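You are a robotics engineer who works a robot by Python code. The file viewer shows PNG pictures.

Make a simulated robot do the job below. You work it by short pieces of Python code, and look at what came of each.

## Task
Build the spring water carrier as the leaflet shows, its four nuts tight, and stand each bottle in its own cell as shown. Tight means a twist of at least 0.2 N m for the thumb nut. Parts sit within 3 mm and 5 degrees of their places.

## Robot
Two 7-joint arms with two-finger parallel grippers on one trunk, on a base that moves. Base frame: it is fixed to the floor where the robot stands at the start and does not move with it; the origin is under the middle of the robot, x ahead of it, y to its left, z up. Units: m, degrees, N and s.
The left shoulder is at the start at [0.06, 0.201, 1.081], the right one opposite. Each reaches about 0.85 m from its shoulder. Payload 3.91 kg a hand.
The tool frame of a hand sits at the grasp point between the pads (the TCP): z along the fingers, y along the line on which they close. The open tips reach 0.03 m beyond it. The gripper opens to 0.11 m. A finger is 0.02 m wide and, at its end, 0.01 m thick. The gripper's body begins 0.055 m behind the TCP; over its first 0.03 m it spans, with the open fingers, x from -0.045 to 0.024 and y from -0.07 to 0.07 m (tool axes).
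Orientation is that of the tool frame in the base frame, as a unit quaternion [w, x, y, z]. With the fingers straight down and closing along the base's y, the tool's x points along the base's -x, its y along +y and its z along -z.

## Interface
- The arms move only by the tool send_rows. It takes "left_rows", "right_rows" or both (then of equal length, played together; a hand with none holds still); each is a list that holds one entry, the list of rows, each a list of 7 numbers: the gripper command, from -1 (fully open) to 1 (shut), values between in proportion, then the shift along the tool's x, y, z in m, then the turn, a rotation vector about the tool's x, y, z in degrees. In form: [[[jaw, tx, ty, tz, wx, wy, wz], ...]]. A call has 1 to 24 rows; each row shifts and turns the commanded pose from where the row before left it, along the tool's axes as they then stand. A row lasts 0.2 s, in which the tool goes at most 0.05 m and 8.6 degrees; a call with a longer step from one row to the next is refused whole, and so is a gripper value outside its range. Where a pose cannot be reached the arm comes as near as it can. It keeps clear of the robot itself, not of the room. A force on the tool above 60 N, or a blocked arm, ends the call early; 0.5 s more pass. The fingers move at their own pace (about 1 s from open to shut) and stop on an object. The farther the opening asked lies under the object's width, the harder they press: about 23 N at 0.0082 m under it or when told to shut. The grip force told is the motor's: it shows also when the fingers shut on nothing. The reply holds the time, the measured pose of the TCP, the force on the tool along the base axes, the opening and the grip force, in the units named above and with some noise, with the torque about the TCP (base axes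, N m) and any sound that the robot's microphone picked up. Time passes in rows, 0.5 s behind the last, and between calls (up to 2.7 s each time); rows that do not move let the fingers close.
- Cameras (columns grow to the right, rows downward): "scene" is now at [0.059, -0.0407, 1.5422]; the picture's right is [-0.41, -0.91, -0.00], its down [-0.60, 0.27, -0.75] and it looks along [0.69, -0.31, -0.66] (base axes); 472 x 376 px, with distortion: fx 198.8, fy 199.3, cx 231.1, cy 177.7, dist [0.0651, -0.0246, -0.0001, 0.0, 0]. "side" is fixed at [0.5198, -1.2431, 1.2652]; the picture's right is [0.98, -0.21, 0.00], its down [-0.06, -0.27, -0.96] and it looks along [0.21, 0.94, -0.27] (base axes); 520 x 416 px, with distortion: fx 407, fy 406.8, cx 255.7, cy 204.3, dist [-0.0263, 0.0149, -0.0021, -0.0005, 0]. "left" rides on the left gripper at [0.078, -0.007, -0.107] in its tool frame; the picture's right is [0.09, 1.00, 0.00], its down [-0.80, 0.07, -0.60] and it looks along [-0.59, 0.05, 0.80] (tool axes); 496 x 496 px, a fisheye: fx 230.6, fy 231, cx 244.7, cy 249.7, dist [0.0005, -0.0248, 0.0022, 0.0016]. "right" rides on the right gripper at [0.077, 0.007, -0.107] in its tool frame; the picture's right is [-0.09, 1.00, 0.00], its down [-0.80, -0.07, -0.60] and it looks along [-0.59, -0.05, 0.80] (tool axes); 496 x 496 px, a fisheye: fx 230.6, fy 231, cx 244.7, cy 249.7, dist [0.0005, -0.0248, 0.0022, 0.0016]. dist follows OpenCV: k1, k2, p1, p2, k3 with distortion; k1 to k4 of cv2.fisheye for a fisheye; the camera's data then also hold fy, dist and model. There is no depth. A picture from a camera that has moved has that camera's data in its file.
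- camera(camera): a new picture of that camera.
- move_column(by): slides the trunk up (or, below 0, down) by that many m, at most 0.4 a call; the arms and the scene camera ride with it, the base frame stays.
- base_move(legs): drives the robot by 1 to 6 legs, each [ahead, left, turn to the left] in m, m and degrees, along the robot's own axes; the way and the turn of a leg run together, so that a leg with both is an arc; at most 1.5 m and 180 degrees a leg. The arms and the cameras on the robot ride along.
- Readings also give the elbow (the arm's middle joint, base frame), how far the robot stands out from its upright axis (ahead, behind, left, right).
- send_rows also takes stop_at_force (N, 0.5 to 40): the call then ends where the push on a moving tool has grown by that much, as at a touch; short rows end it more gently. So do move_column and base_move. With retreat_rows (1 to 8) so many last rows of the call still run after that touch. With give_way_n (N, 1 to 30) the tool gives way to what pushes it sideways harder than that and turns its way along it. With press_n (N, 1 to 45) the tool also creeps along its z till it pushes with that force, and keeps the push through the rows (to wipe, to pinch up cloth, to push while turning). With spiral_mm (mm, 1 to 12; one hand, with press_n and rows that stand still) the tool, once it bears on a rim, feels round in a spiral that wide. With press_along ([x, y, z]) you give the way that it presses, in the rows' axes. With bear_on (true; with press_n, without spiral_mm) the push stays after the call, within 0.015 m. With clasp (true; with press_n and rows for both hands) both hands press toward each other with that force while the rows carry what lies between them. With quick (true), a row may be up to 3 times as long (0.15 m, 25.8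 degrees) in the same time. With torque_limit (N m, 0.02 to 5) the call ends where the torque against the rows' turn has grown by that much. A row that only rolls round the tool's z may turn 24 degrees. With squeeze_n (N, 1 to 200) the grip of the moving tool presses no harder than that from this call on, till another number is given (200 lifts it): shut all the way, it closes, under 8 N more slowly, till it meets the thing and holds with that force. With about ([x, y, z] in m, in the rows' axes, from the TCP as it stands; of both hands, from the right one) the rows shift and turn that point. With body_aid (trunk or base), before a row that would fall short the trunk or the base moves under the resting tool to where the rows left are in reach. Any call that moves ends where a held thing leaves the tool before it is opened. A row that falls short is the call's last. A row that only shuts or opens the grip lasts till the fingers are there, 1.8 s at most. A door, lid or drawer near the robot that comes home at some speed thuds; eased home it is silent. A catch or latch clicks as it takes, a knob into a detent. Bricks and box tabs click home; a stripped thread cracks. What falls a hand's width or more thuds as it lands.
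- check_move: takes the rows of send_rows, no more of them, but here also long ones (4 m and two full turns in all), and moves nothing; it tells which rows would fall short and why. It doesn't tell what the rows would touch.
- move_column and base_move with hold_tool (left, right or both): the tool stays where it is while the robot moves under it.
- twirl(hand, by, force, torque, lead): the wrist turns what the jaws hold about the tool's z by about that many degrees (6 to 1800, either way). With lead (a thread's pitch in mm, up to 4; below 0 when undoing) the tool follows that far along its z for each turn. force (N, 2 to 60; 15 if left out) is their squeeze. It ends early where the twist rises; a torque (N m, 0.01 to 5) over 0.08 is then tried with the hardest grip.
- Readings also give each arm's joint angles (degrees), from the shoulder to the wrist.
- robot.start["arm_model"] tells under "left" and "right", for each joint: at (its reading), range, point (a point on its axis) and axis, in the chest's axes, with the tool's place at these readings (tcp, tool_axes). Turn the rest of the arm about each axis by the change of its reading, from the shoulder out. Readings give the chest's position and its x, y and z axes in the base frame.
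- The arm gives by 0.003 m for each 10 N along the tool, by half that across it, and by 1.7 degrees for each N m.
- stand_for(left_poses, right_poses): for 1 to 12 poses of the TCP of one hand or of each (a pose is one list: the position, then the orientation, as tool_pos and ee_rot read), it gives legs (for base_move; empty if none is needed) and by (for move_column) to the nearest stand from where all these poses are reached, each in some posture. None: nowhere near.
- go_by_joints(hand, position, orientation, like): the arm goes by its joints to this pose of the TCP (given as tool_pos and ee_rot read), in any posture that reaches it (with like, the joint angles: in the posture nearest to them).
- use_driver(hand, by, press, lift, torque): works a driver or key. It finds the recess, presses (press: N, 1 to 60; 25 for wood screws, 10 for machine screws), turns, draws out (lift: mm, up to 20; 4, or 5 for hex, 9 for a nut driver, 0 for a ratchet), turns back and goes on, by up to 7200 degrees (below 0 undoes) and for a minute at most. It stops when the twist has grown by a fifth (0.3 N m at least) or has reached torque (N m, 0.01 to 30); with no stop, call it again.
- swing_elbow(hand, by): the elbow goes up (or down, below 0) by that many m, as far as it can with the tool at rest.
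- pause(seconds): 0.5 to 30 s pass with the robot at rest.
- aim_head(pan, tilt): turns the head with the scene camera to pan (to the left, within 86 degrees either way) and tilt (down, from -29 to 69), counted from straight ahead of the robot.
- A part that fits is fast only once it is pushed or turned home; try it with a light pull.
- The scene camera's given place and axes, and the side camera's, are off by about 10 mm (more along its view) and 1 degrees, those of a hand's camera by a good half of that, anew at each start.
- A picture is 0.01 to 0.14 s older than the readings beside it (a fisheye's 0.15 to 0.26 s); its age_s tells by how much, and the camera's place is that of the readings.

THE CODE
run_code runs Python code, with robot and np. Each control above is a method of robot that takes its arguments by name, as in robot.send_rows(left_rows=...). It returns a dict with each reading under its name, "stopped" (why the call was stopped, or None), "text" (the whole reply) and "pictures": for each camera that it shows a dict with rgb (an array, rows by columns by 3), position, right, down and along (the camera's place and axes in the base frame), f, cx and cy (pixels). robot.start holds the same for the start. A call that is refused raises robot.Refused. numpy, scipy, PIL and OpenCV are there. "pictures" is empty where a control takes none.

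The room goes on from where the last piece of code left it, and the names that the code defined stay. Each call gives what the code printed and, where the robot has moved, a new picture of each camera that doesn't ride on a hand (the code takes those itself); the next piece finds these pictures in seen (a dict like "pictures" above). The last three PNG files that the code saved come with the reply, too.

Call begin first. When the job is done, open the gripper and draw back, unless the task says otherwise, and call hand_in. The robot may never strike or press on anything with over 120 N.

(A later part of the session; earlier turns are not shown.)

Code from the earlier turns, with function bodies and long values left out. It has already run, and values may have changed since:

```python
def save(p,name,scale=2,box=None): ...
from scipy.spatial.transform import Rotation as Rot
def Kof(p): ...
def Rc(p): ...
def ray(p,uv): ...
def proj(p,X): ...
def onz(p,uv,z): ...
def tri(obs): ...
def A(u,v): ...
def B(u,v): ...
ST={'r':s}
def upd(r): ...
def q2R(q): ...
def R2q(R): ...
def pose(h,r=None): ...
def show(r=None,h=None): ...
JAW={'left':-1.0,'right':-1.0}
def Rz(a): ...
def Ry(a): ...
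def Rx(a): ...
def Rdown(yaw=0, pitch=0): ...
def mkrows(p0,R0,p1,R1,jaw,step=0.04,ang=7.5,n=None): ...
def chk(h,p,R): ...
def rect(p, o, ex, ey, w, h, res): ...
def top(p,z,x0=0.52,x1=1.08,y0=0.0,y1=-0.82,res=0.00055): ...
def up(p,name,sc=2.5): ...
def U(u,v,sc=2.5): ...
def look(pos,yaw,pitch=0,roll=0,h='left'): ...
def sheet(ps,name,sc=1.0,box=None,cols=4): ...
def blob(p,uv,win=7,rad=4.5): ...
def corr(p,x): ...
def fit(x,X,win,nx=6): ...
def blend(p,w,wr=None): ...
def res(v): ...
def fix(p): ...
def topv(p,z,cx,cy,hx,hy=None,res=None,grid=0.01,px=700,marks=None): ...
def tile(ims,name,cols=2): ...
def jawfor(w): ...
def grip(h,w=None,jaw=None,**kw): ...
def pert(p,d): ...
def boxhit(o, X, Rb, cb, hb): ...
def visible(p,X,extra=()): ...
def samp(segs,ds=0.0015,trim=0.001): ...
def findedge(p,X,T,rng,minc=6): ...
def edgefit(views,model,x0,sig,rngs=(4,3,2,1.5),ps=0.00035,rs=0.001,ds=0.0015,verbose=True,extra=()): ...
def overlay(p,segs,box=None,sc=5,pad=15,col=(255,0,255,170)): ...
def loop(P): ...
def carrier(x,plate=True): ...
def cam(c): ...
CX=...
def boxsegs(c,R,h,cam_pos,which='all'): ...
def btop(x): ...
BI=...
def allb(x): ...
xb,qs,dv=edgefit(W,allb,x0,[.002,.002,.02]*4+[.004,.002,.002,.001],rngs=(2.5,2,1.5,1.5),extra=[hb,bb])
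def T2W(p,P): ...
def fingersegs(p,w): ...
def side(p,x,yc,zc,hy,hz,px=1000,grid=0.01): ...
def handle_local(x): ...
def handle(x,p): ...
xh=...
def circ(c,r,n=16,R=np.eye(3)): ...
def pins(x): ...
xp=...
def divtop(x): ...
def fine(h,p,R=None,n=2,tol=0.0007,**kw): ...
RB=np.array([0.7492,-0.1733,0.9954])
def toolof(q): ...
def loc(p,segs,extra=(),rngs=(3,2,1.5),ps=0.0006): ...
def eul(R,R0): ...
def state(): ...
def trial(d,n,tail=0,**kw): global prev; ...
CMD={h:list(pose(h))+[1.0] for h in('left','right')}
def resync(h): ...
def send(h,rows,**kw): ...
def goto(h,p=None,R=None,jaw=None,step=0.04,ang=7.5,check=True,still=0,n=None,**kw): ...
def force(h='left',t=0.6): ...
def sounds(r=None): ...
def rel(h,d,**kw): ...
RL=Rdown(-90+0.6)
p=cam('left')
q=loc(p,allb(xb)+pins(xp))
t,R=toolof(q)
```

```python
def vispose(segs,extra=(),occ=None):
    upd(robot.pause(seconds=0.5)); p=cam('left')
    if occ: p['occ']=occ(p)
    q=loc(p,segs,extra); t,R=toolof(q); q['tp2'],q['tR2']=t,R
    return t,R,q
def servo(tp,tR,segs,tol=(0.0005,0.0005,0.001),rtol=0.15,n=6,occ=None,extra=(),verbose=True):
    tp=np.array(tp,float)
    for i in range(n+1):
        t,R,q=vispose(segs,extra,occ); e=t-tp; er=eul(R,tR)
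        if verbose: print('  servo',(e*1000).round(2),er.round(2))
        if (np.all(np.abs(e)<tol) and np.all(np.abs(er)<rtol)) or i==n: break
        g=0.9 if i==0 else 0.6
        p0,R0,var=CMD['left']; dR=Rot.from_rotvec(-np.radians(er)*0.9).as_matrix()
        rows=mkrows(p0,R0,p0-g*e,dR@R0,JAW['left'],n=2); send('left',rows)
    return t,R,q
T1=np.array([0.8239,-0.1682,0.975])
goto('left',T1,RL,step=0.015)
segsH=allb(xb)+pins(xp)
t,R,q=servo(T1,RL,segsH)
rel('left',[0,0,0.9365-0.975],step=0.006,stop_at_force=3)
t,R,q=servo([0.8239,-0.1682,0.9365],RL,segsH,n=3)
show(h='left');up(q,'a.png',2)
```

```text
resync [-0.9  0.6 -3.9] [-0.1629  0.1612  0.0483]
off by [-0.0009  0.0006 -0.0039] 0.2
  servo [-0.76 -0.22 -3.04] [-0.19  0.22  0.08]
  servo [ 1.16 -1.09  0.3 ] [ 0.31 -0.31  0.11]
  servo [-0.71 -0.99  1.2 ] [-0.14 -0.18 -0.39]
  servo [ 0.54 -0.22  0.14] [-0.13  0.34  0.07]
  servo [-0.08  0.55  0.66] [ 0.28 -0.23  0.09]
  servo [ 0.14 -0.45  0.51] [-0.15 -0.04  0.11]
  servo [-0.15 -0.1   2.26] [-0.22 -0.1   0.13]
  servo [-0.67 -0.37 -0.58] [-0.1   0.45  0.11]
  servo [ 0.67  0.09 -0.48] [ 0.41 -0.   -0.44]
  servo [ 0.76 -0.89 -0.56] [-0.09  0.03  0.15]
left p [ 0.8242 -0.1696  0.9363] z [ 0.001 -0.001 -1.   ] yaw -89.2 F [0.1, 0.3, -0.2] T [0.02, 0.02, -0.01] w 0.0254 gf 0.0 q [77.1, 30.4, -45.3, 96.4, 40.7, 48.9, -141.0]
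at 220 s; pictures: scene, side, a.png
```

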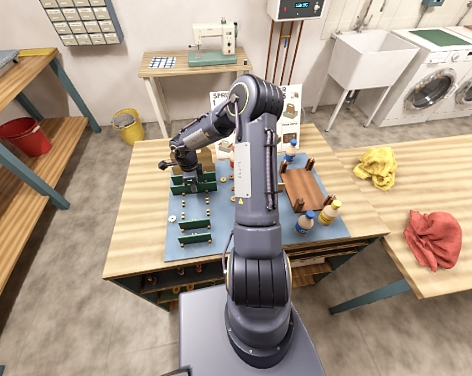

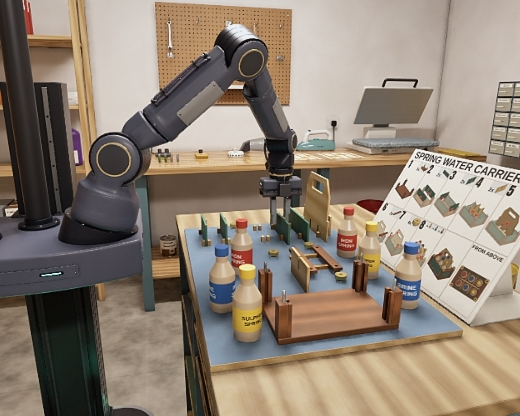

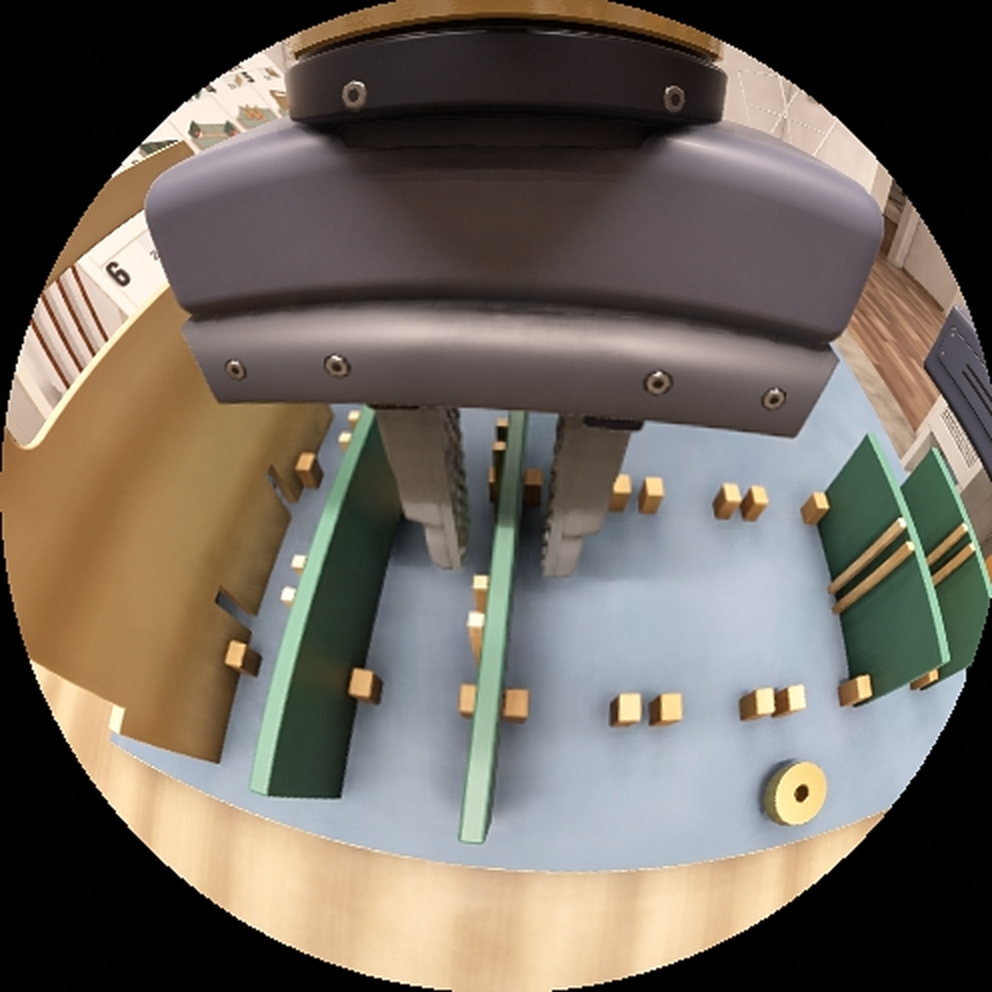

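```python
grip('left',jaw=1.0,squeeze_n=200);show(h='left');print(force())
rel('left',[0,0,0.025],step=0.005,stop_at_force=6);print(force());show(h='left')
rel('left',[0,0,0.09],step=0.02);print(force())
p=cam('left')
def held(p,x,hl,ht,H):
    # x: ox,oy,oz (top-edge centre in tool frame), rx,ry,rz
    R=p['tR2']@Rot.from_rotvec(x[3:6]).as_matrix(); c=p['tp2']+p['tR2']@np.array(x[:3])
    return c,R
def heldsegs(x,p,hl,ht,x0=0.02):
    c,R=held(p,x,hl,ht,0); P=lambda a,b,z=0: c+R@np.array([a,b,z])
    return [(P(x0,ht),P(hl,ht)),(P(x0,-ht),P(hl,-ht)),(P(hl,-ht),P(hl,ht))]
xg,qs,_=edgefit([p],lambda x,p_:heldsegs(x,p_,0.0916,0.0026),[-0.0009,0,0.005,0,0,0],[.002,.001,.0005,.002,.003,.01],ps=1e-6,rs=1e-6,rngs=(3,2,1.5))
overlay(p,heldsegs(xg,p,0.0916,0.0026),sc=5,pad=50).save('a.png');show(h='left')
```

```text
left p [ 0.8244 -0.1688  0.9368] z [-0.001 -0.001 -1.   ] yaw -89.2 F [-1.7, 0.0, 1.0] T [-0.01, 0.07, -0.02] w 0.005 gf 22.6 q [77.2, 30.5, -45.3, 96.2, 40.6, 49.1, -141.0]
[-0.64  0.85  1.83]
[-0.21  0.06 -0.5 ]
left p [ 0.825  -0.168   0.9612] z [-0.001 -0.001 -1.   ] yaw -89.2 F [0.6, 0.0, -0.4] T [0.0, 0.0, 0.03] w 0.0049 gf 23.0 q [75.7, 27.4, -47.1, 95.8, 37.5, 51.6, -138.9]
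[ 0.    0.23 -0.51]
x [0.00037, -5e-05, 0.00523, 2e-05, -0.00053, -0.00221]
sd [0.00019, 0.00015, 0.00049, 0.002, 0.00299, 0.0025] n [53] med 0.45
left p [ 0.8242 -0.1675  1.05  ] z [ 0.001 -0.001 -1.   ] yaw -89.2 F [0.1, -0.1, -0.8] T [0.02, 0.01, 0.0] w 0.0049 gf 23.0 q [70.4, 16.7, -52.4, 92.0, 26.3, 61.9, -131.0]
at 226 s; pictures: scene, side, a.png
```

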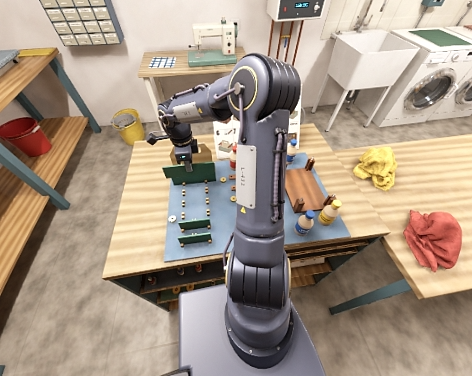

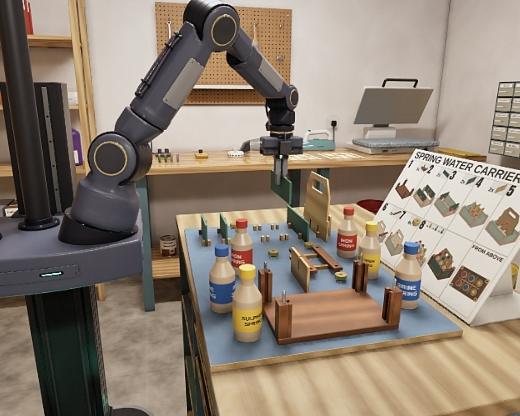

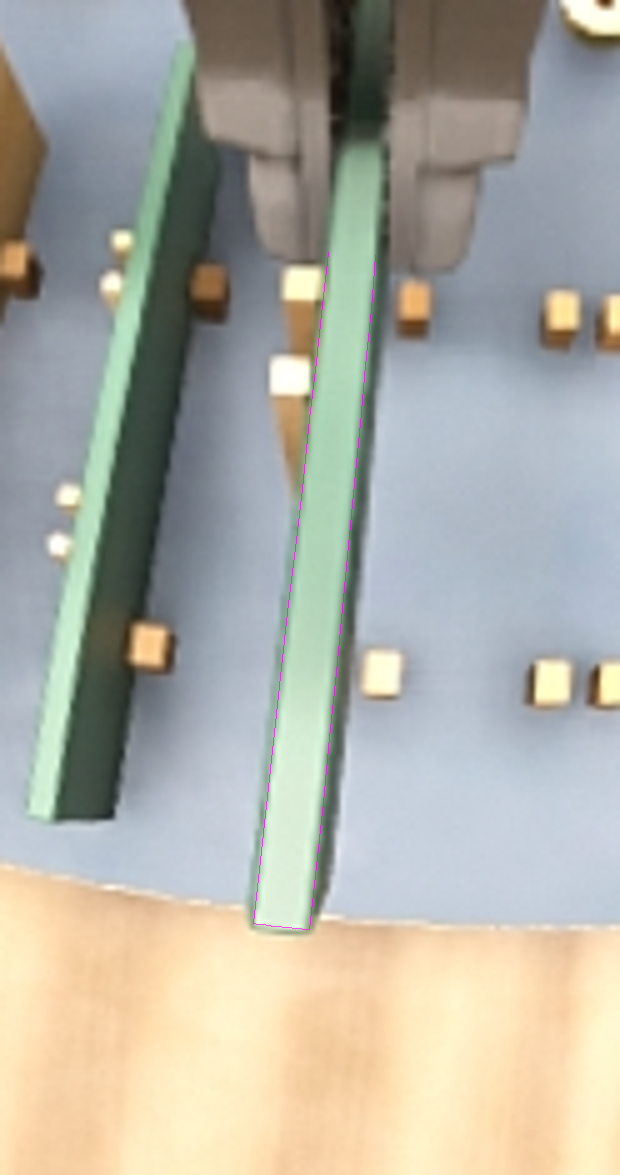

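```python
def cpt(u,v,z=0): return np.array([CX[0],CX[1],z])+Rz(np.degrees(CX[2]))@np.array([u,v,0])
CY=lambda: np.degrees(CX[2])
def occ_held(xg,hl,H,ht=0.008):
    def f(p):
        c,R=held(p,xg,0,0,0); return [(R,c+R@np.array([0,0,H/2]),np.array([hl+0.001,ht,H/2+0.001]))]
    return f
def target(center,yaw,xg):
    # tool pose that puts the held board's top centre at center with given yaw
    R=Rdown(yaw)@Rot.from_rotvec(xg[3:6]).as_matrix().T
    return np.array(center)-R@np.array(xg[:3]),R
goto('left',[0.824,-0.168,1.09],step=0.02)
goto('left',[0.79,-0.45,1.09],Rdown(-80),step=0.03)
goto('left',[0.784,-0.68,1.09],Rdown(0.5),step=0.03)
xg[3:5]=0
tp_,tR_=target(cpt(0,-CX[5],CX[3]+0.06+0.025),CY(),xg)
goto('left',tp_,tR_,step=0.015)
oc=occ_held(xg,0.092,0.06)
t,R,q=servo(tp_,tR_,carrier(CX),occ=oc,n=2,tol=(.001,.001,.002),rtol=0.3)
overlay(q,carrier(CX),box=(120,200,400,450),sc=4).save('a.png');show(h='left')
```

```text
off by [-0.0012 -0.0026 -0.0016] 0.2
resync [2.2 2.2 3.3] [ 0.0015 -0.3438 -0.0416]
off by [0.0022 0.0022 0.0033] 0.3
  servo [-1.66  0.5  -1.51] [0.11 0.19 0.1 ]
  servo [-0.53 -0.3  -0.14] [0.07 0.21 0.12]
left p [ 0.7843 -0.6799  1.035 ] z [-0.002  0.002 -1.   ] yaw 0.6 F [0.4, 0.6, 0.0] T [0.03, 0.03, 0.0] w 0.0049 gf 22.8 q [16.1, 32.9, -35.4, 74.1, 4.8, 63.8, 41.6]
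at 235 s; pictures: scene, side, a.png
```

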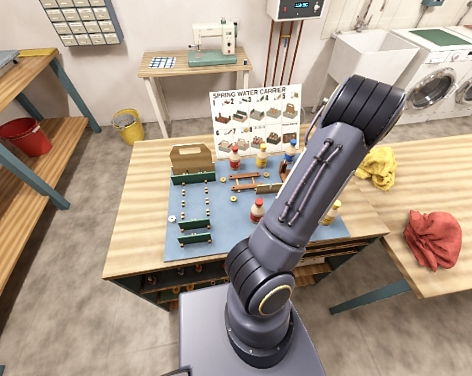

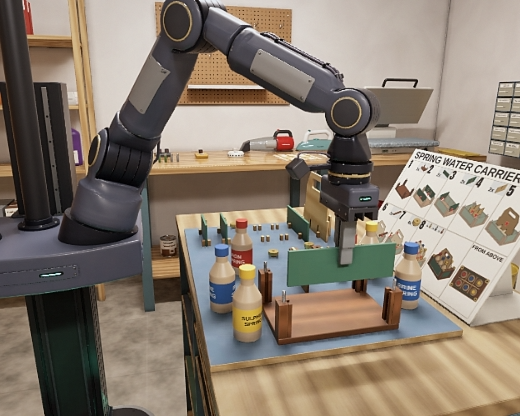

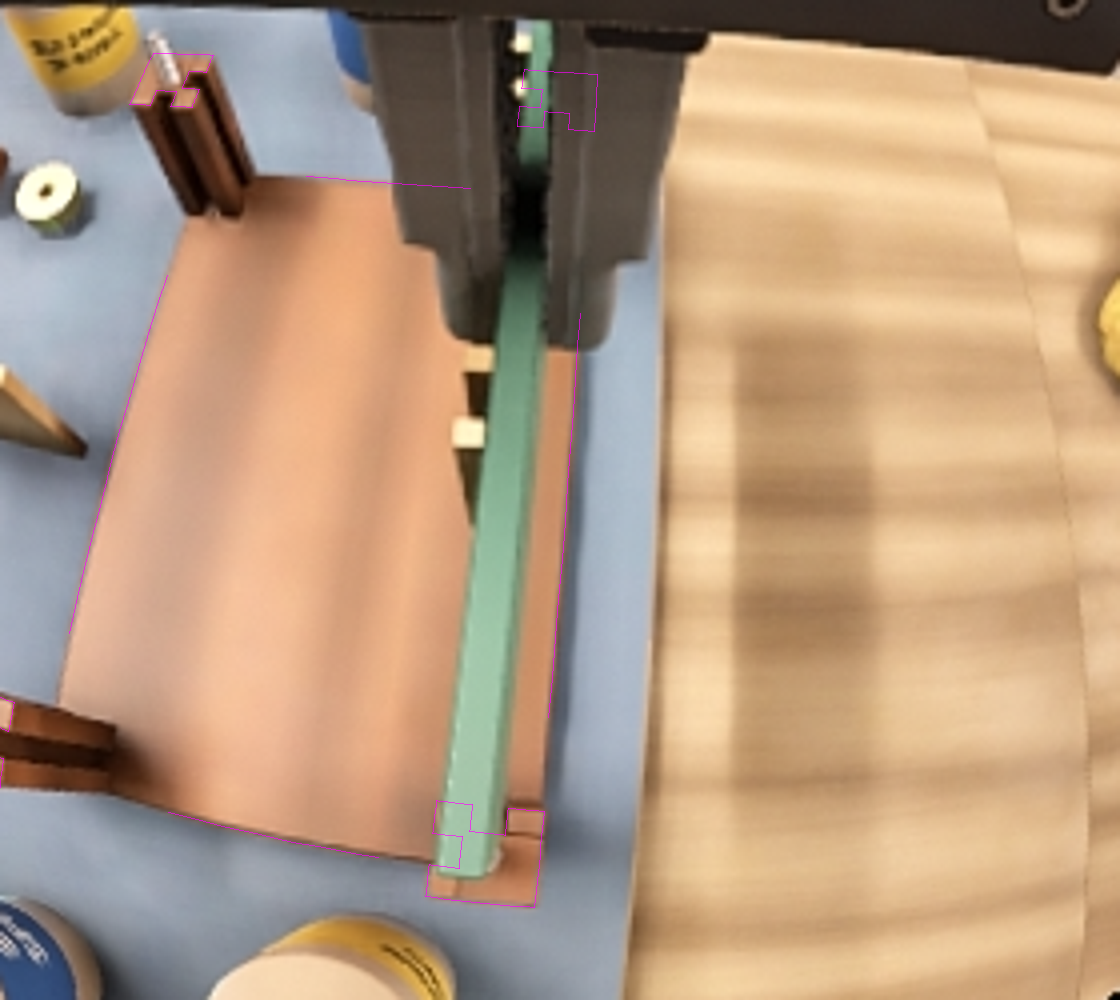

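```python
tp_,tR_=target(cpt(0,-CX[5],CX[3]+0.06+0.003),CY(),xg)
rel('left',[0,0,-0.022],step=0.004,stop_at_force=3)
t,R,q=servo(tp_,tR_,carrier(CX),occ=oc,n=5,tol=(.0006,.0003,.0012),rtol=0.3)
r=rel('left',[0,0,-0.010],step=0.0012,stop_at_force=3)
print(force(),ST['r']['left_ft_torque'])
t,R,q=vispose(carrier(CX),occ=oc);print((t-tp_)*1000,eul(R,tR_))
overlay(q,carrier(CX),box=(120,200,400,450),sc=4).save('a.png')
```

```text
off by [-0.002  -0.0011 -0.002 ] 0.2
  servo [-0.25 -0.64 -0.9 ] [0.17 0.16 0.13]
  servo [ 0.05 -0.59  0.49] [0.14 0.19 0.1 ]
  servo [0.41 1.25 0.44] [-0.42 -0.2  -0.4 ]
  servo [-0.56  0.79  0.04] [-0.34 -0.18  0.15]
  servo [ 0.39  0.15 -1.56] [0.37 0.32 0.07]
  servo [ 0.39 -0.39 -0.3 ] [-0.09 -0.12  0.06]
STOPPED stopped in row 9 (left hand): the force on the tool changed by as much as was asked; the commanded pose now lies on the row's line, as far along as the tool got
[0.15 2.44 0.13] [0.18, 0.01, 0.0]
[ 0.0033 -0.8415 -8.6703] [ 0.1605 -0.0645  0.0707]
at 247 s; pictures: scene, side, a.png
```

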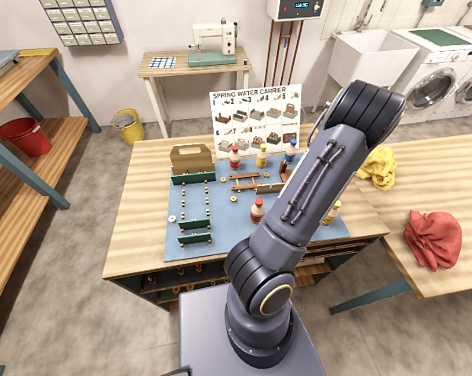

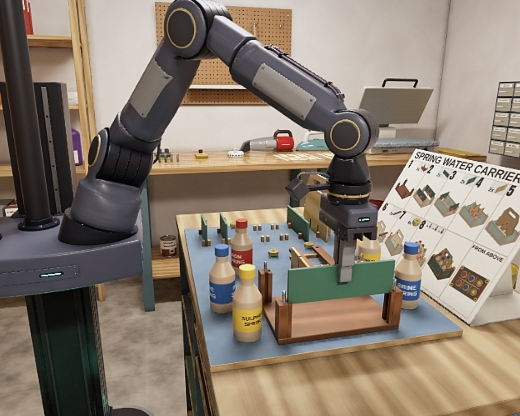

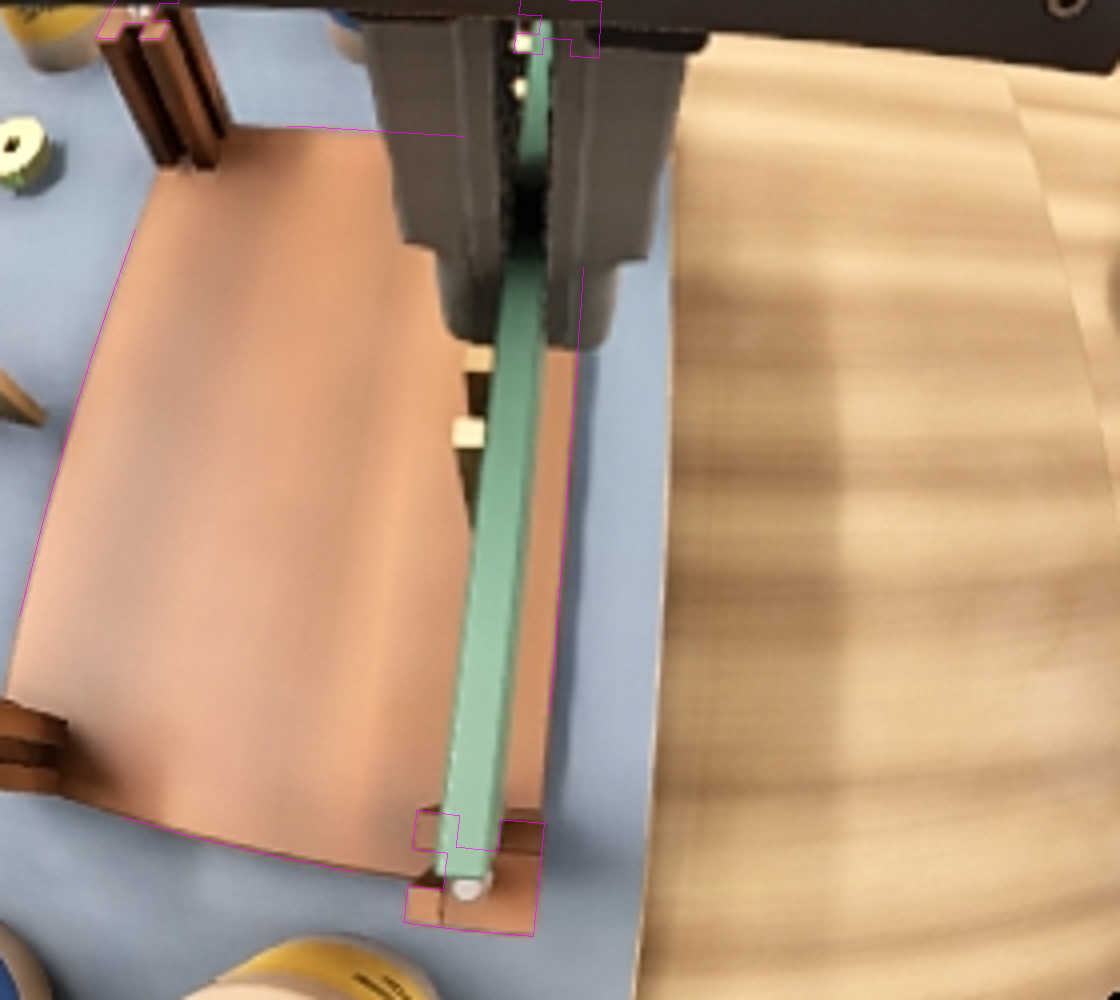

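```python
zseat=CX[9]+0.06+xg[2]; print(zseat,CMD['left'][0])
rel('left',[0,0.0005,-0.025],step=0.002,stop_at_force=7);print(force(),ST['r']['left_ft_torque'],pose('left')[0])
if not ST['r']['stopped']:
    p0=CMD['left'][0]; goto('left',[p0[0],p0[1],zseat-0.003],step=0.002,stop_at_force=7)
print(force(),ST['r']['left_ft_torque'],pose('left')[0])
t,R,q=vispose(carrier(CX),occ=oc);print((t-tp_)*1000,eul(R,tR_),t[2]-zseat)
```

```text
0.9478558064736653 [ 0.7848 -0.6804  1.0039]
[ 0.04  0.03 -0.25] [0.01, 0.01, 0.02] [ 0.7841 -0.6818  0.9811]
STOPPED stopped in row 18 (left hand): the force on the tool changed by as much as was asked; the commanded pose now lies on the row's line, as far along as the tool got
[-0.38 -0.07  0.08] [0.0, -0.04, 0.0] [ 0.784  -0.6813  0.9495]
[ -0.1551  -0.3102 -64.6179] [-0.13   -0.0751  0.0535] 0.00010709112978180002
at 256 s; pictures: scene, side
```

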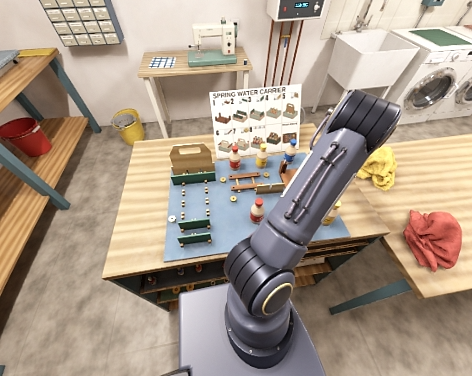

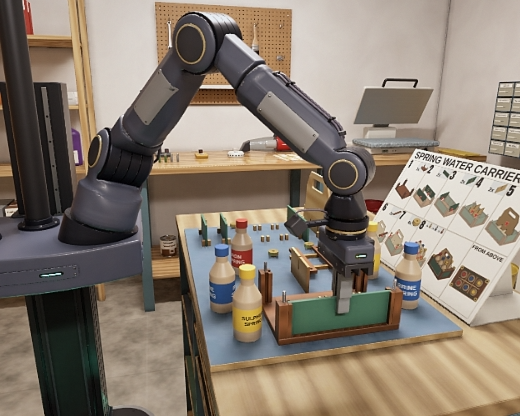

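```python
grip('left',0.025);rel('left',[0,0,0.05],step=0.01);rel('left',[0,0,0.07])
p=cam('left');up(p,'a.png',1.6)
grip('left',0.04)
goto('left',[0.80,-0.42,1.12],Rdown(-60),step=0.03)
goto('left',[0.9314,-0.167,1.11],RL,step=0.03)
segsH=[s_ for i,s_ in enumerate(allb(xb)) if not 8<=i<12]+pins(xp)
upd(robot.pause(seconds=0.5));p=cam('left')
t,R,q=servo([0.9314,-0.167,1.095],RL,segsH+handle(xh,p),n=2,tol=(.001,.001,.002),rtol=0.3)
overlay(q,segsH+handle(xh,p),sc=3).save('b.png');show(h='left');print(ST['r']['left_elbow'])
```

```text
off by [ 0.0023 -0.0017 -0.0017] 0.2
  servo [ 1.74 -1.79 13.49] [-0.11 -0.1  -0.09]
  servo [-0.73  0.32  2.04] [ 0.32 -0.09 -0.14]
  servo [0.26 0.08 1.13] [-0.12  0.06 -0.09]
left p [ 0.9316 -0.1678  1.0972] z [ 0.    -0.003 -1.   ] yaw -89.5 F [0.4, 0.0, 1.1] T [-0.01, 0.03, -0.03] w 0.0402 gf 0.1 q [83.0, 28.6, -43.6, 60.2, 29.7, 80.5, -122.7]
[0.6736, -0.3359, 1.3537]
at 269 s; pictures: scene, side, a.png, b.png
```

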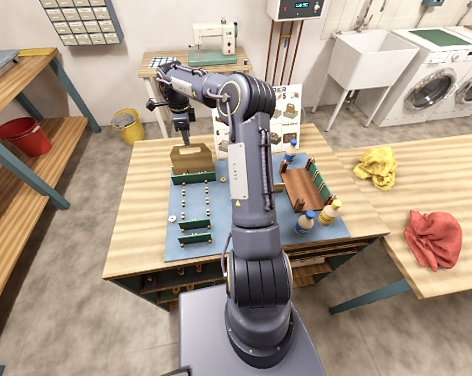

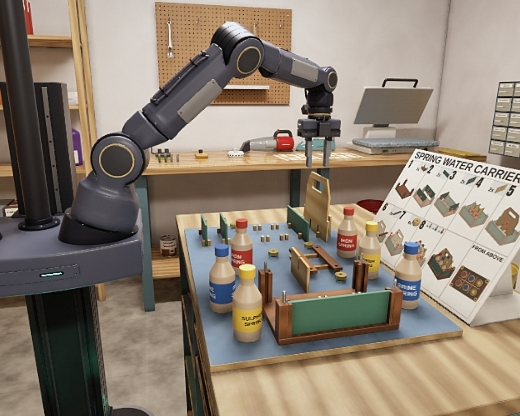

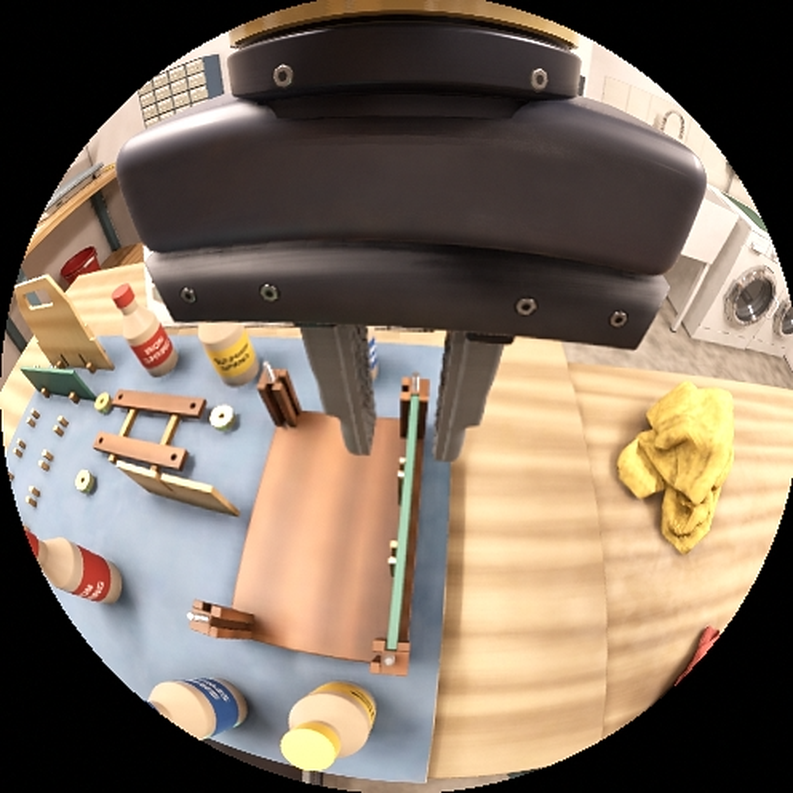

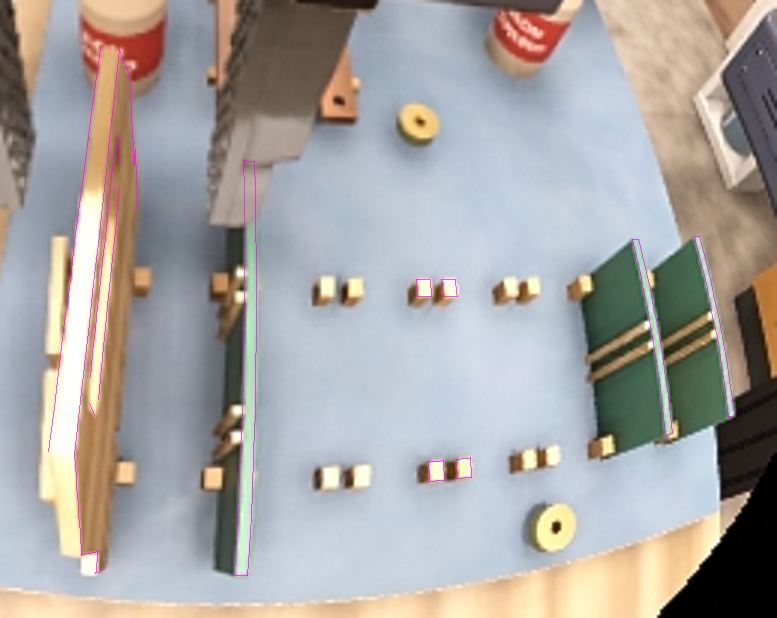

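```python
rel('left',[0,0,1.014-1.096],step=0.006,stop_at_force=3)
def allpins(xs): 
    S=[]
    for x_ in xs:
        v=xp.copy(); v[0]=x_; v[1]=xp[1]+(x_-xp[0])*0.0105; S+=pins(v)
    return S
segsH=[s_ for i,s_ in enumerate(allb(xb)) if not 8<=i<12]+allpins([0.716,0.76994,0.8239])
t,R,q=servo([0.9314,-0.167,1.014],RL,segsH,n=2,tol=(.0007,.001,.002),rtol=0.3)
grip('left',0.018);grip('left',0.012);print(force());grip('left',jaw=1.0);print(force());show(h='left')
p=cam('left');up(p,'a.png',2)
```

```text
off by [ 0.002  -0.0011  0.0023] 0.1
  servo [1.28 0.17 2.62] [-0.15 -0.01 -0.06]
  servo [-0.71  0.34 -0.53] [-0.13 -0.04 -0.07]
  servo [ 0.32  0.44 -0.4 ] [0.13 0.06 0.21]
[-0.12  0.33 -0.34]
[ 0.24 -0.02 -0.16]
left p [ 0.9318 -0.1669  1.0143] z [-0.003  0.006 -1.   ] yaw -89.4 F [-0.6, 0.0, 0.8] T [-0.02, 0.0, 0.0] w 0.0057 gf 22.8 q [82.0, 34.6, -43.1, 66.6, 33.4, 69.9, -125.1]
at 280 s; pictures: scene, side, a.png
```

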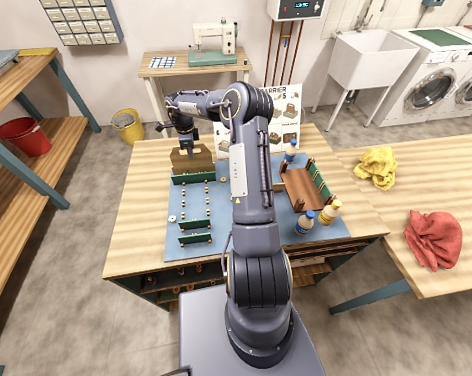

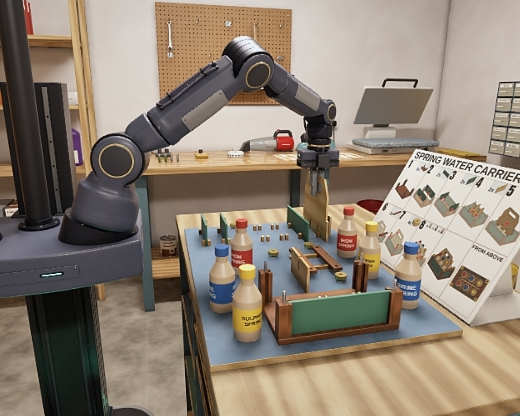

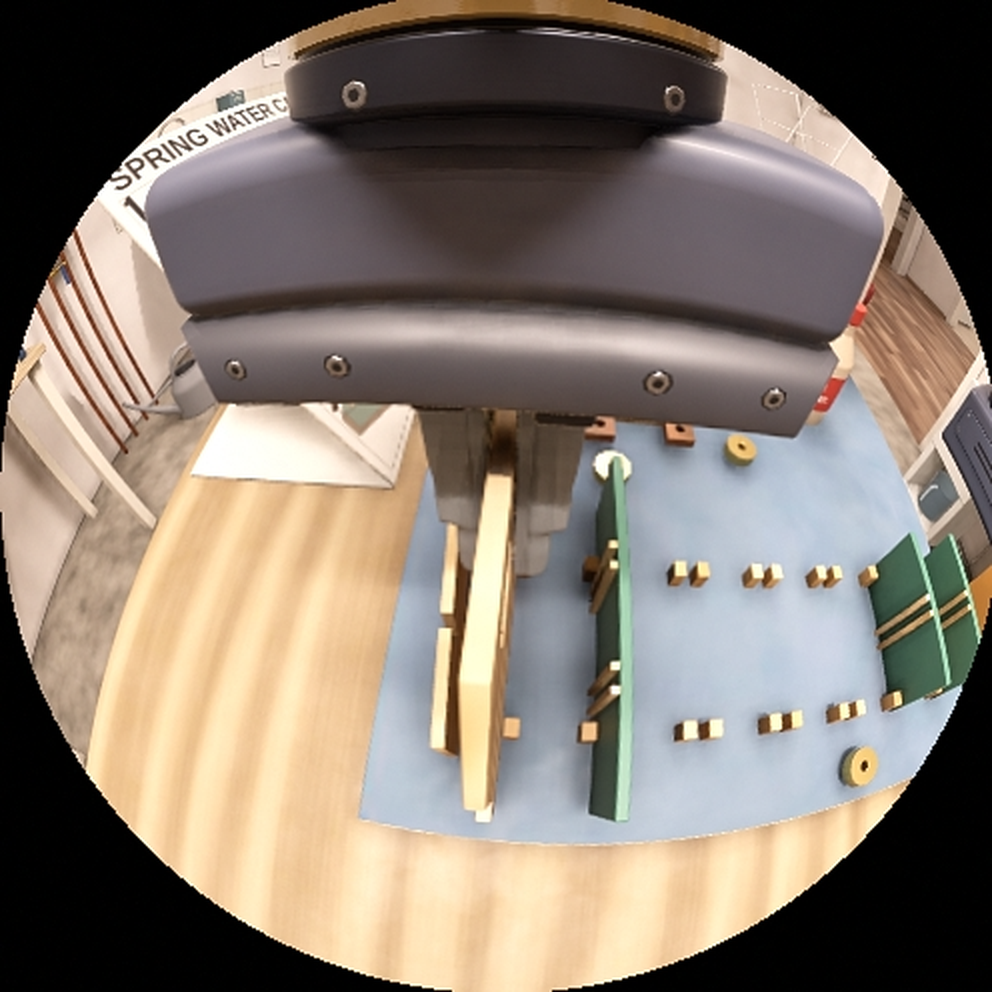

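```python
rel('left',[0,0,0.025],step=0.004,stop_at_force=6);print(force())
rel('left',[0,0,0.055],step=0.015)
goto('left',[0.77,-0.1684,1.094],RL,step=0.02)
goto('left',[0.77,-0.1684,1.04],RL,step=0.012)
upd(robot.pause(seconds=0.5));p=cam('left')
hl_,hw_,zs_,zk_,hk_,H_=xh[6:12]
def hsegs(x,p,ht=0.003):
    c,R=held(p,x,0,0,0); P=lambda a,b,z=0: c+R@np.array([a,b,z]); S=[]
    for b in(ht,-ht): S+=[(P(0.018,b),P(hk_,b)),(P(hk_,b),P(hw_,b,H_-zk_)),(P(hw_+0.003,b,H_-zs_),P(hl_,b,H_-zs_))]
    S+=[(P(hl_,-ht,H_-zs_),P(hl_,ht,H_-zs_)),(P(hw_,-ht,H_-zk_),P(hw_,ht,H_-zk_)),(P(-0.005,-ht,H_),P(0.022,-ht,H_)),(P(0.06,-ht,H_),P(hl_,-ht,H_))]
    return S
xgh,qs,_=edgefit([p],hsegs,[0,0,-0.028,0,0,0],[.001,.0005,.0007,.005,.005,.005],ps=1e-6,rs=1e-6,rngs=(2,1.5,1.5))
overlay(p,hsegs(xgh,p),sc=6,pad=25).save('a.png');show(h='left')
```

```text
[ 0.06  0.17 -0.86]
x [0.00056, 9e-05, -0.02688, -0.00023, 0.00081, -0.00045]
sd [0.00036, 9e-05, 0.00055, 0.00071, 0.00355, 0.00151] n [156] med 0.4
left p [ 0.7702 -0.168   1.0408] z [-0.003  0.006 -1.   ] yaw -89.2 F [-0.6, 0.9, -0.3] T [-0.02, 0.02, -0.03] w 0.0057 gf 23.5 q [72.5, 8.2, -47.6, 103.7, 19.0, 54.4, -129.8]
at 288 s; pictures: scene, side, a.png
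```

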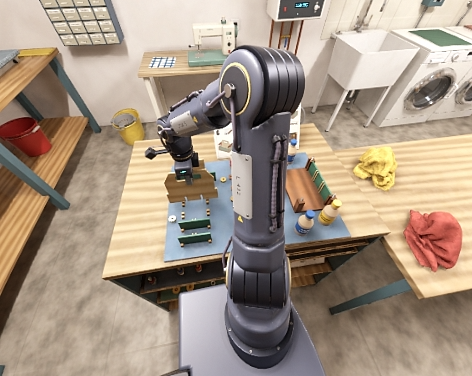

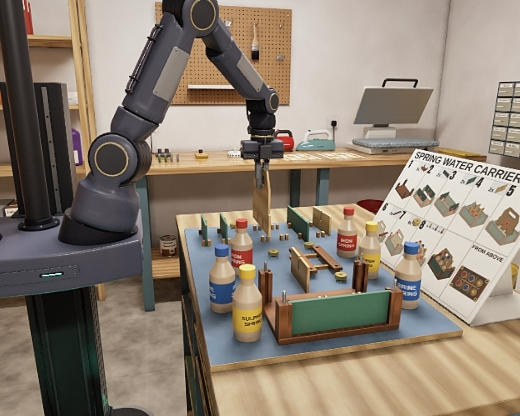

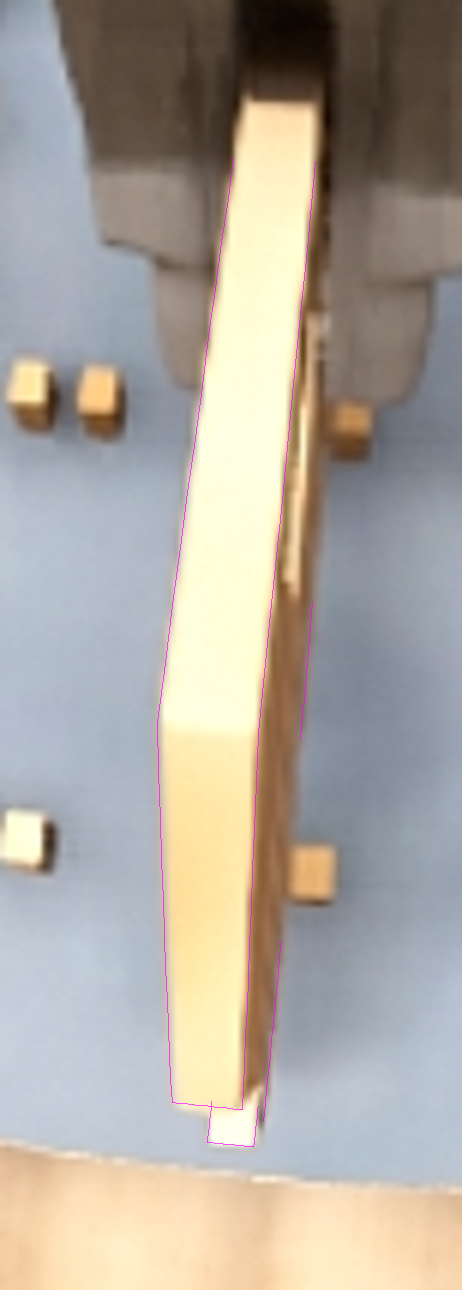

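```python
def part_err(t,R,xg,H,B,yaw):
    Rp=R@Rot.from_rotvec(xg[3:6]).as_matrix(); b=t+R@np.array(xg[:3])+Rp@np.array([0,0,H])
    Rt=Rdown(yaw); return Rt.T@(b-B)*[1,1,-1], Rt.T@eul(Rp,Rt), Rt   # along, across, up ; rotation about tool axes
def align(xg,H,B,yaw,segs,occ,tol=(0.0007,0.00035,0.0012),rtol=0.33,n=8,extra=()):
    for i in range(n+1):
        t,R,q=vispose(segs,extra,occ); e,er,Rt=part_err(t,R,xg,H,B,yaw)
        print('  align',(e*1000).round(2),er.round(2))
        if np.all(np.abs(e)<tol) and np.all(np.abs(er)<rtol): return True,q
        if i==n: return False,q
        cr=np.where(np.abs(er)>=rtol,-er*0.8,0); dR=Rot.from_rotvec(np.radians(Rt@cr)).as_matrix()
        g=0.9 if (i==0 or np.abs(e).max()>0.002) else 0.6
        p0,R0,_=CMD['left']; arm=Rt@np.array([0,0,H+xg[2]])
        d=-g*(Rt@(e*[1,1,-1]))-(dR@arm-arm)
        send('left',mkrows(p0,R0,p0+d,dR@R0,JAW['left'],n=max(2,int(np.linalg.norm(d)/0.004)+1)))
def enter(xg,H,B,yaw,segs,occ,hover=0.003,deep=0.005,tries=5,F=3,**kw):
    B=np.array(B)
    for k in range(tries):
        ok,q=align(xg,H,B+[0,0,hover],yaw,segs,occ,**kw)
        r=rel('left',[0,0,-hover-deep],step=0.001,stop_at_force=F,check=False)
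        f=force(); t,R,q=vispose(segs,kw.get('extra',()),occ); e,er,_=part_err(t,R,xg,H,B,yaw)
        print('try',k,'at',(e*1000).round(2),er.round(2),'F',f,'T',ST['r']['left_ft_torque'])
        if e[2]<-0.0022: return True,q
        rel('left',[0,0,hover],n=2,check=False)
    return False,q
def occ_h(xg):
    def f(p):
        c,R=held(p,xg,0,0,0); return [(R,c+R@np.array([0,0,0.09]),np.array([0.094,0.0045,0.086]))]
    return f
segsH=[s_ for i,s_ in enumerate(allb(xb)) if not 8<=i<12]+allpins([0.716,0.76994,0.8239,0.9317])
HH=0.1705
ok,q=enter(xgh,HH,[0.76994,-0.16837,0.8872],-89.4,segsH,occ_h(xgh))
print(ok);overlay(q,segsH,sc=3).save('a.png')
```

```text
align [ 2.27 -0.19  6.94] [ 0.22  0.32 -0.22]
  align [-0.84  0.36  0.36] [ 0.22  0.29 -0.24]
  align [-0.27 -0.29 -0.58] [ 0.2   0.25 -0.22]
try 0 at [-0.12  0.33 -5.47] [ 0.23  0.29 -0.23] F [ 0.07 -0.01 -0.67] T [0.0, 0.02, -0.07]
True
at 294 s; pictures: scene, side, a.png
```

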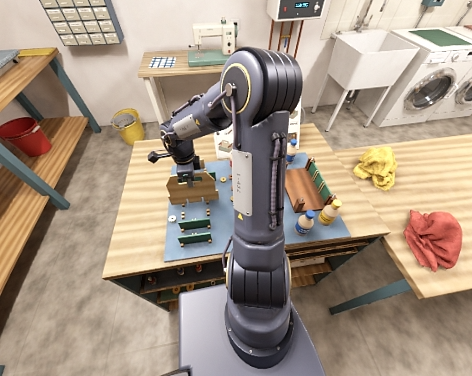

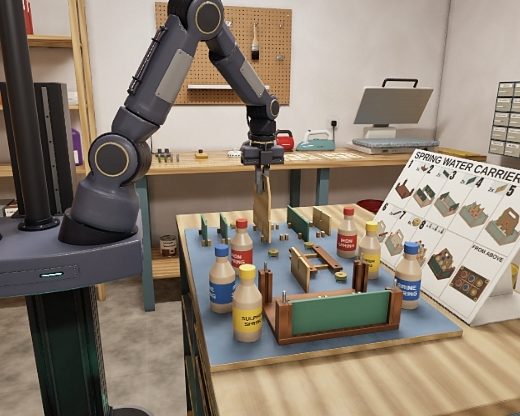

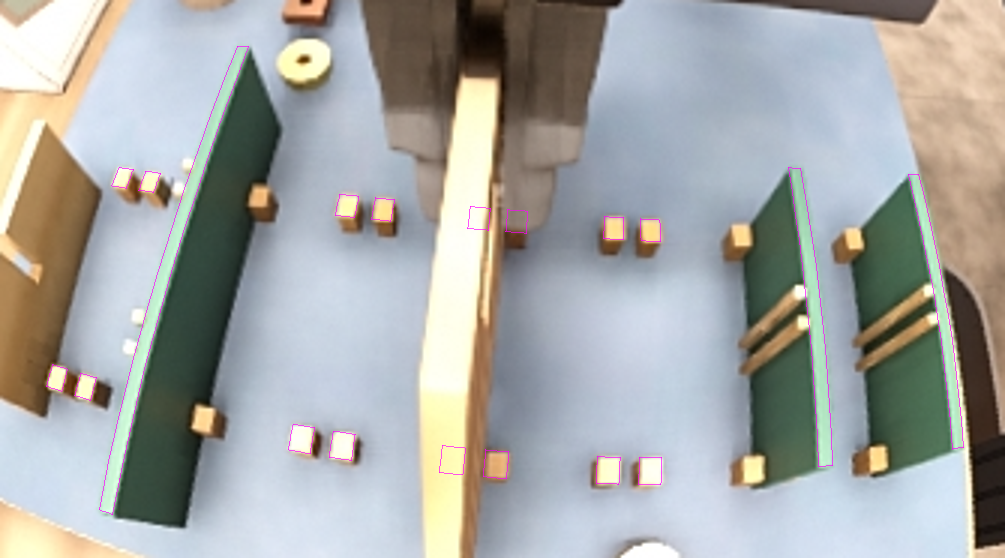

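```python
rel('left',[0,0,-0.014],step=0.0015,stop_at_force=5,check=False);print(force())
t,R,q=vispose(segsH,occ=occ_h(xgh));print(part_err(t,R,xgh,HH,np.array([0.76994,-0.16837,0.8715]),-89.4)[0]*1000)
grip('left',0.012);grip('left',0.04);rel('left',[0,0,0.085],step=0.012)
goto('left',[0.8778,-0.1673,1.10],RL,step=0.03);grip('left',0.025)
goto('left',[0.8778,-0.1673,0.985],RL,step=0.02)
segsH=allb(xb)[12:]+allpins([0.8239,0.9317])
t,R,q=servo([0.8778,-0.1673,0.98],RL,segsH,n=2,tol=(.001,.001,.002),rtol=0.35)
overlay(q,segsH,sc=3,pad=60).save('a.png')
```

```text
[-0.88 -0.47  1.77]
[-0.0213  0.4302 -2.3719]
  servo [-0.3  -0.17  2.84] [-0.01 -0.3   0.09]
  servo [ 0.85 -0.7   1.6 ] [ 0.04  0.12 -0.2 ]
at 308 s; pictures: scene, side, a.png
```

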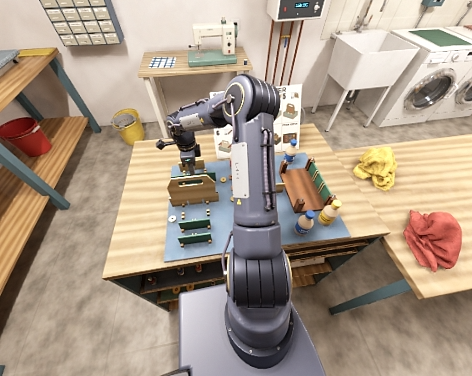

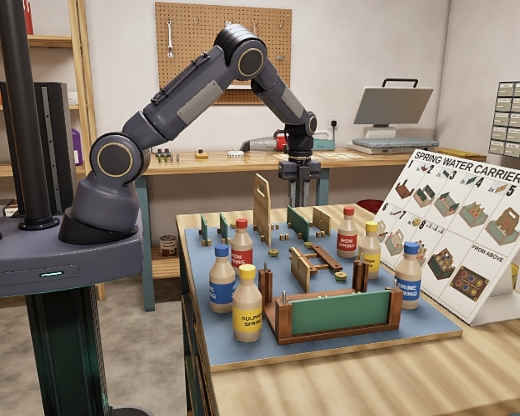

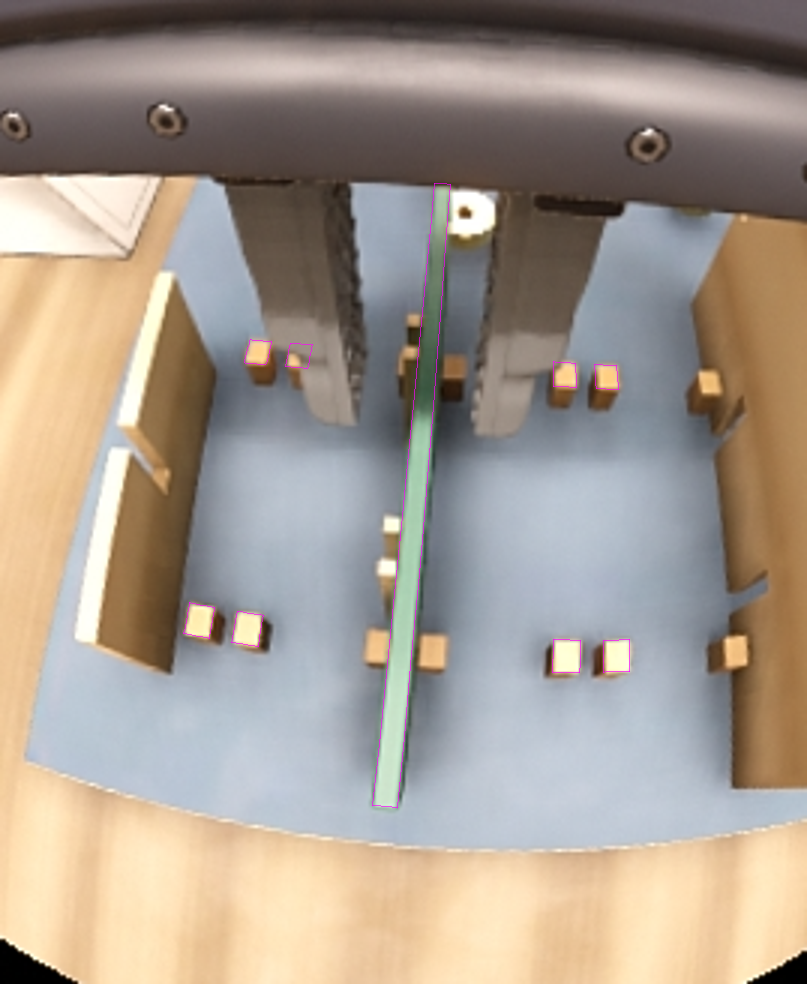

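```python
rel('left',[0,0,0.9365-0.9816],step=0.006,stop_at_force=3,check=False)
t,R,q=servo([0.8778,-0.1673,0.9365],RL,segsH,n=3,tol=(.0006,.001,.0015),rtol=0.35)
grip('left',jaw=1.0);print(force());show(h='left')
t,R,q=vispose(segsH);oz=t[2]-0.9315;print('oz',oz)
rel('left',[0,0,0.025],step=0.005,stop_at_force=6,check=False);print(force())
goto('left',[0.8778,-0.1673,1.10],step=0.02)
upd(robot.pause(seconds=0.5));p=cam('left')
xg,qs,_=edgefit([p],lambda x,p_:heldsegs(x,p_,0.0916,0.0026),[0,0,oz,0,0,0],[.002,.001,.0003,.001,.002,.01],ps=1e-6,rs=1e-6,rngs=(3,2,1.5))
overlay(p,heldsegs(xg,p,0.0916,0.0026),sc=4,pad=40).save('a.png')
goto('left',[0.85,-0.42,1.10],RL,step=0.03)
goto('left',[0.80,-0.52,1.10],Rdown(-140),step=0.03);show(h='left')
goto('left',[0.7833,-0.56,1.10],Rdown(-179.5),step=0.03);show(h='left')
```

```text
servo [1.84 0.14 0.95] [ 0.01  0.17 -0.2 ]
  servo [ 0.41 -0.84 -0.01] [ 0.04  0.21 -0.22]
[-0.13  0.14 -0.17]
left p [ 0.8782 -0.1695  0.9358] z [-0.004  0.001 -1.   ] yaw -89.7 F [0.7, 0.6, 0.5] T [0.0, 0.01, 0.0] w 0.0049 gf 23.3 q [80.7, 35.1, -41.1, 83.8, 37.6, 54.1, -133.7]
oz 0.004214876675732948
[-0.23 -0.05 -0.55]
x [0.00087, -0.00013, 0.0043, 1e-05, -0.00025, -0.00224]
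sd [0.00018, 0.00015, 0.0003, 0.001, 0.002, 0.00278] n [53] med 0.56
off by [0.0019 0.0025 0.0017] 0.6
left p [ 0.7986 -0.5216  1.0997] z [ 0.004 -0.001 -1.   ] yaw -139.9 F [0.2, -0.8, -0.2] T [-0.02, 0.02, 0.01] w 0.0049 gf 22.8 q [27.9, 9.1, -29.7, 90.2, -7.1, 65.0, -107.2]
off by [ 0.003  -0.0016 -0.0015] 0.2
left p [ 0.7863 -0.5616  1.0985] z [ 0.002  0.002 -1.   ] yaw -179.4 F [-0.2, 0.5, -0.8] T [0.05, -0.01, 0.02] w 0.0049 gf 22.8 q [27.8, 11.3, -23.2, 88.2, -9.2, 66.2, -139.5]
at 325 s; pictures: scene, side, a.png
```

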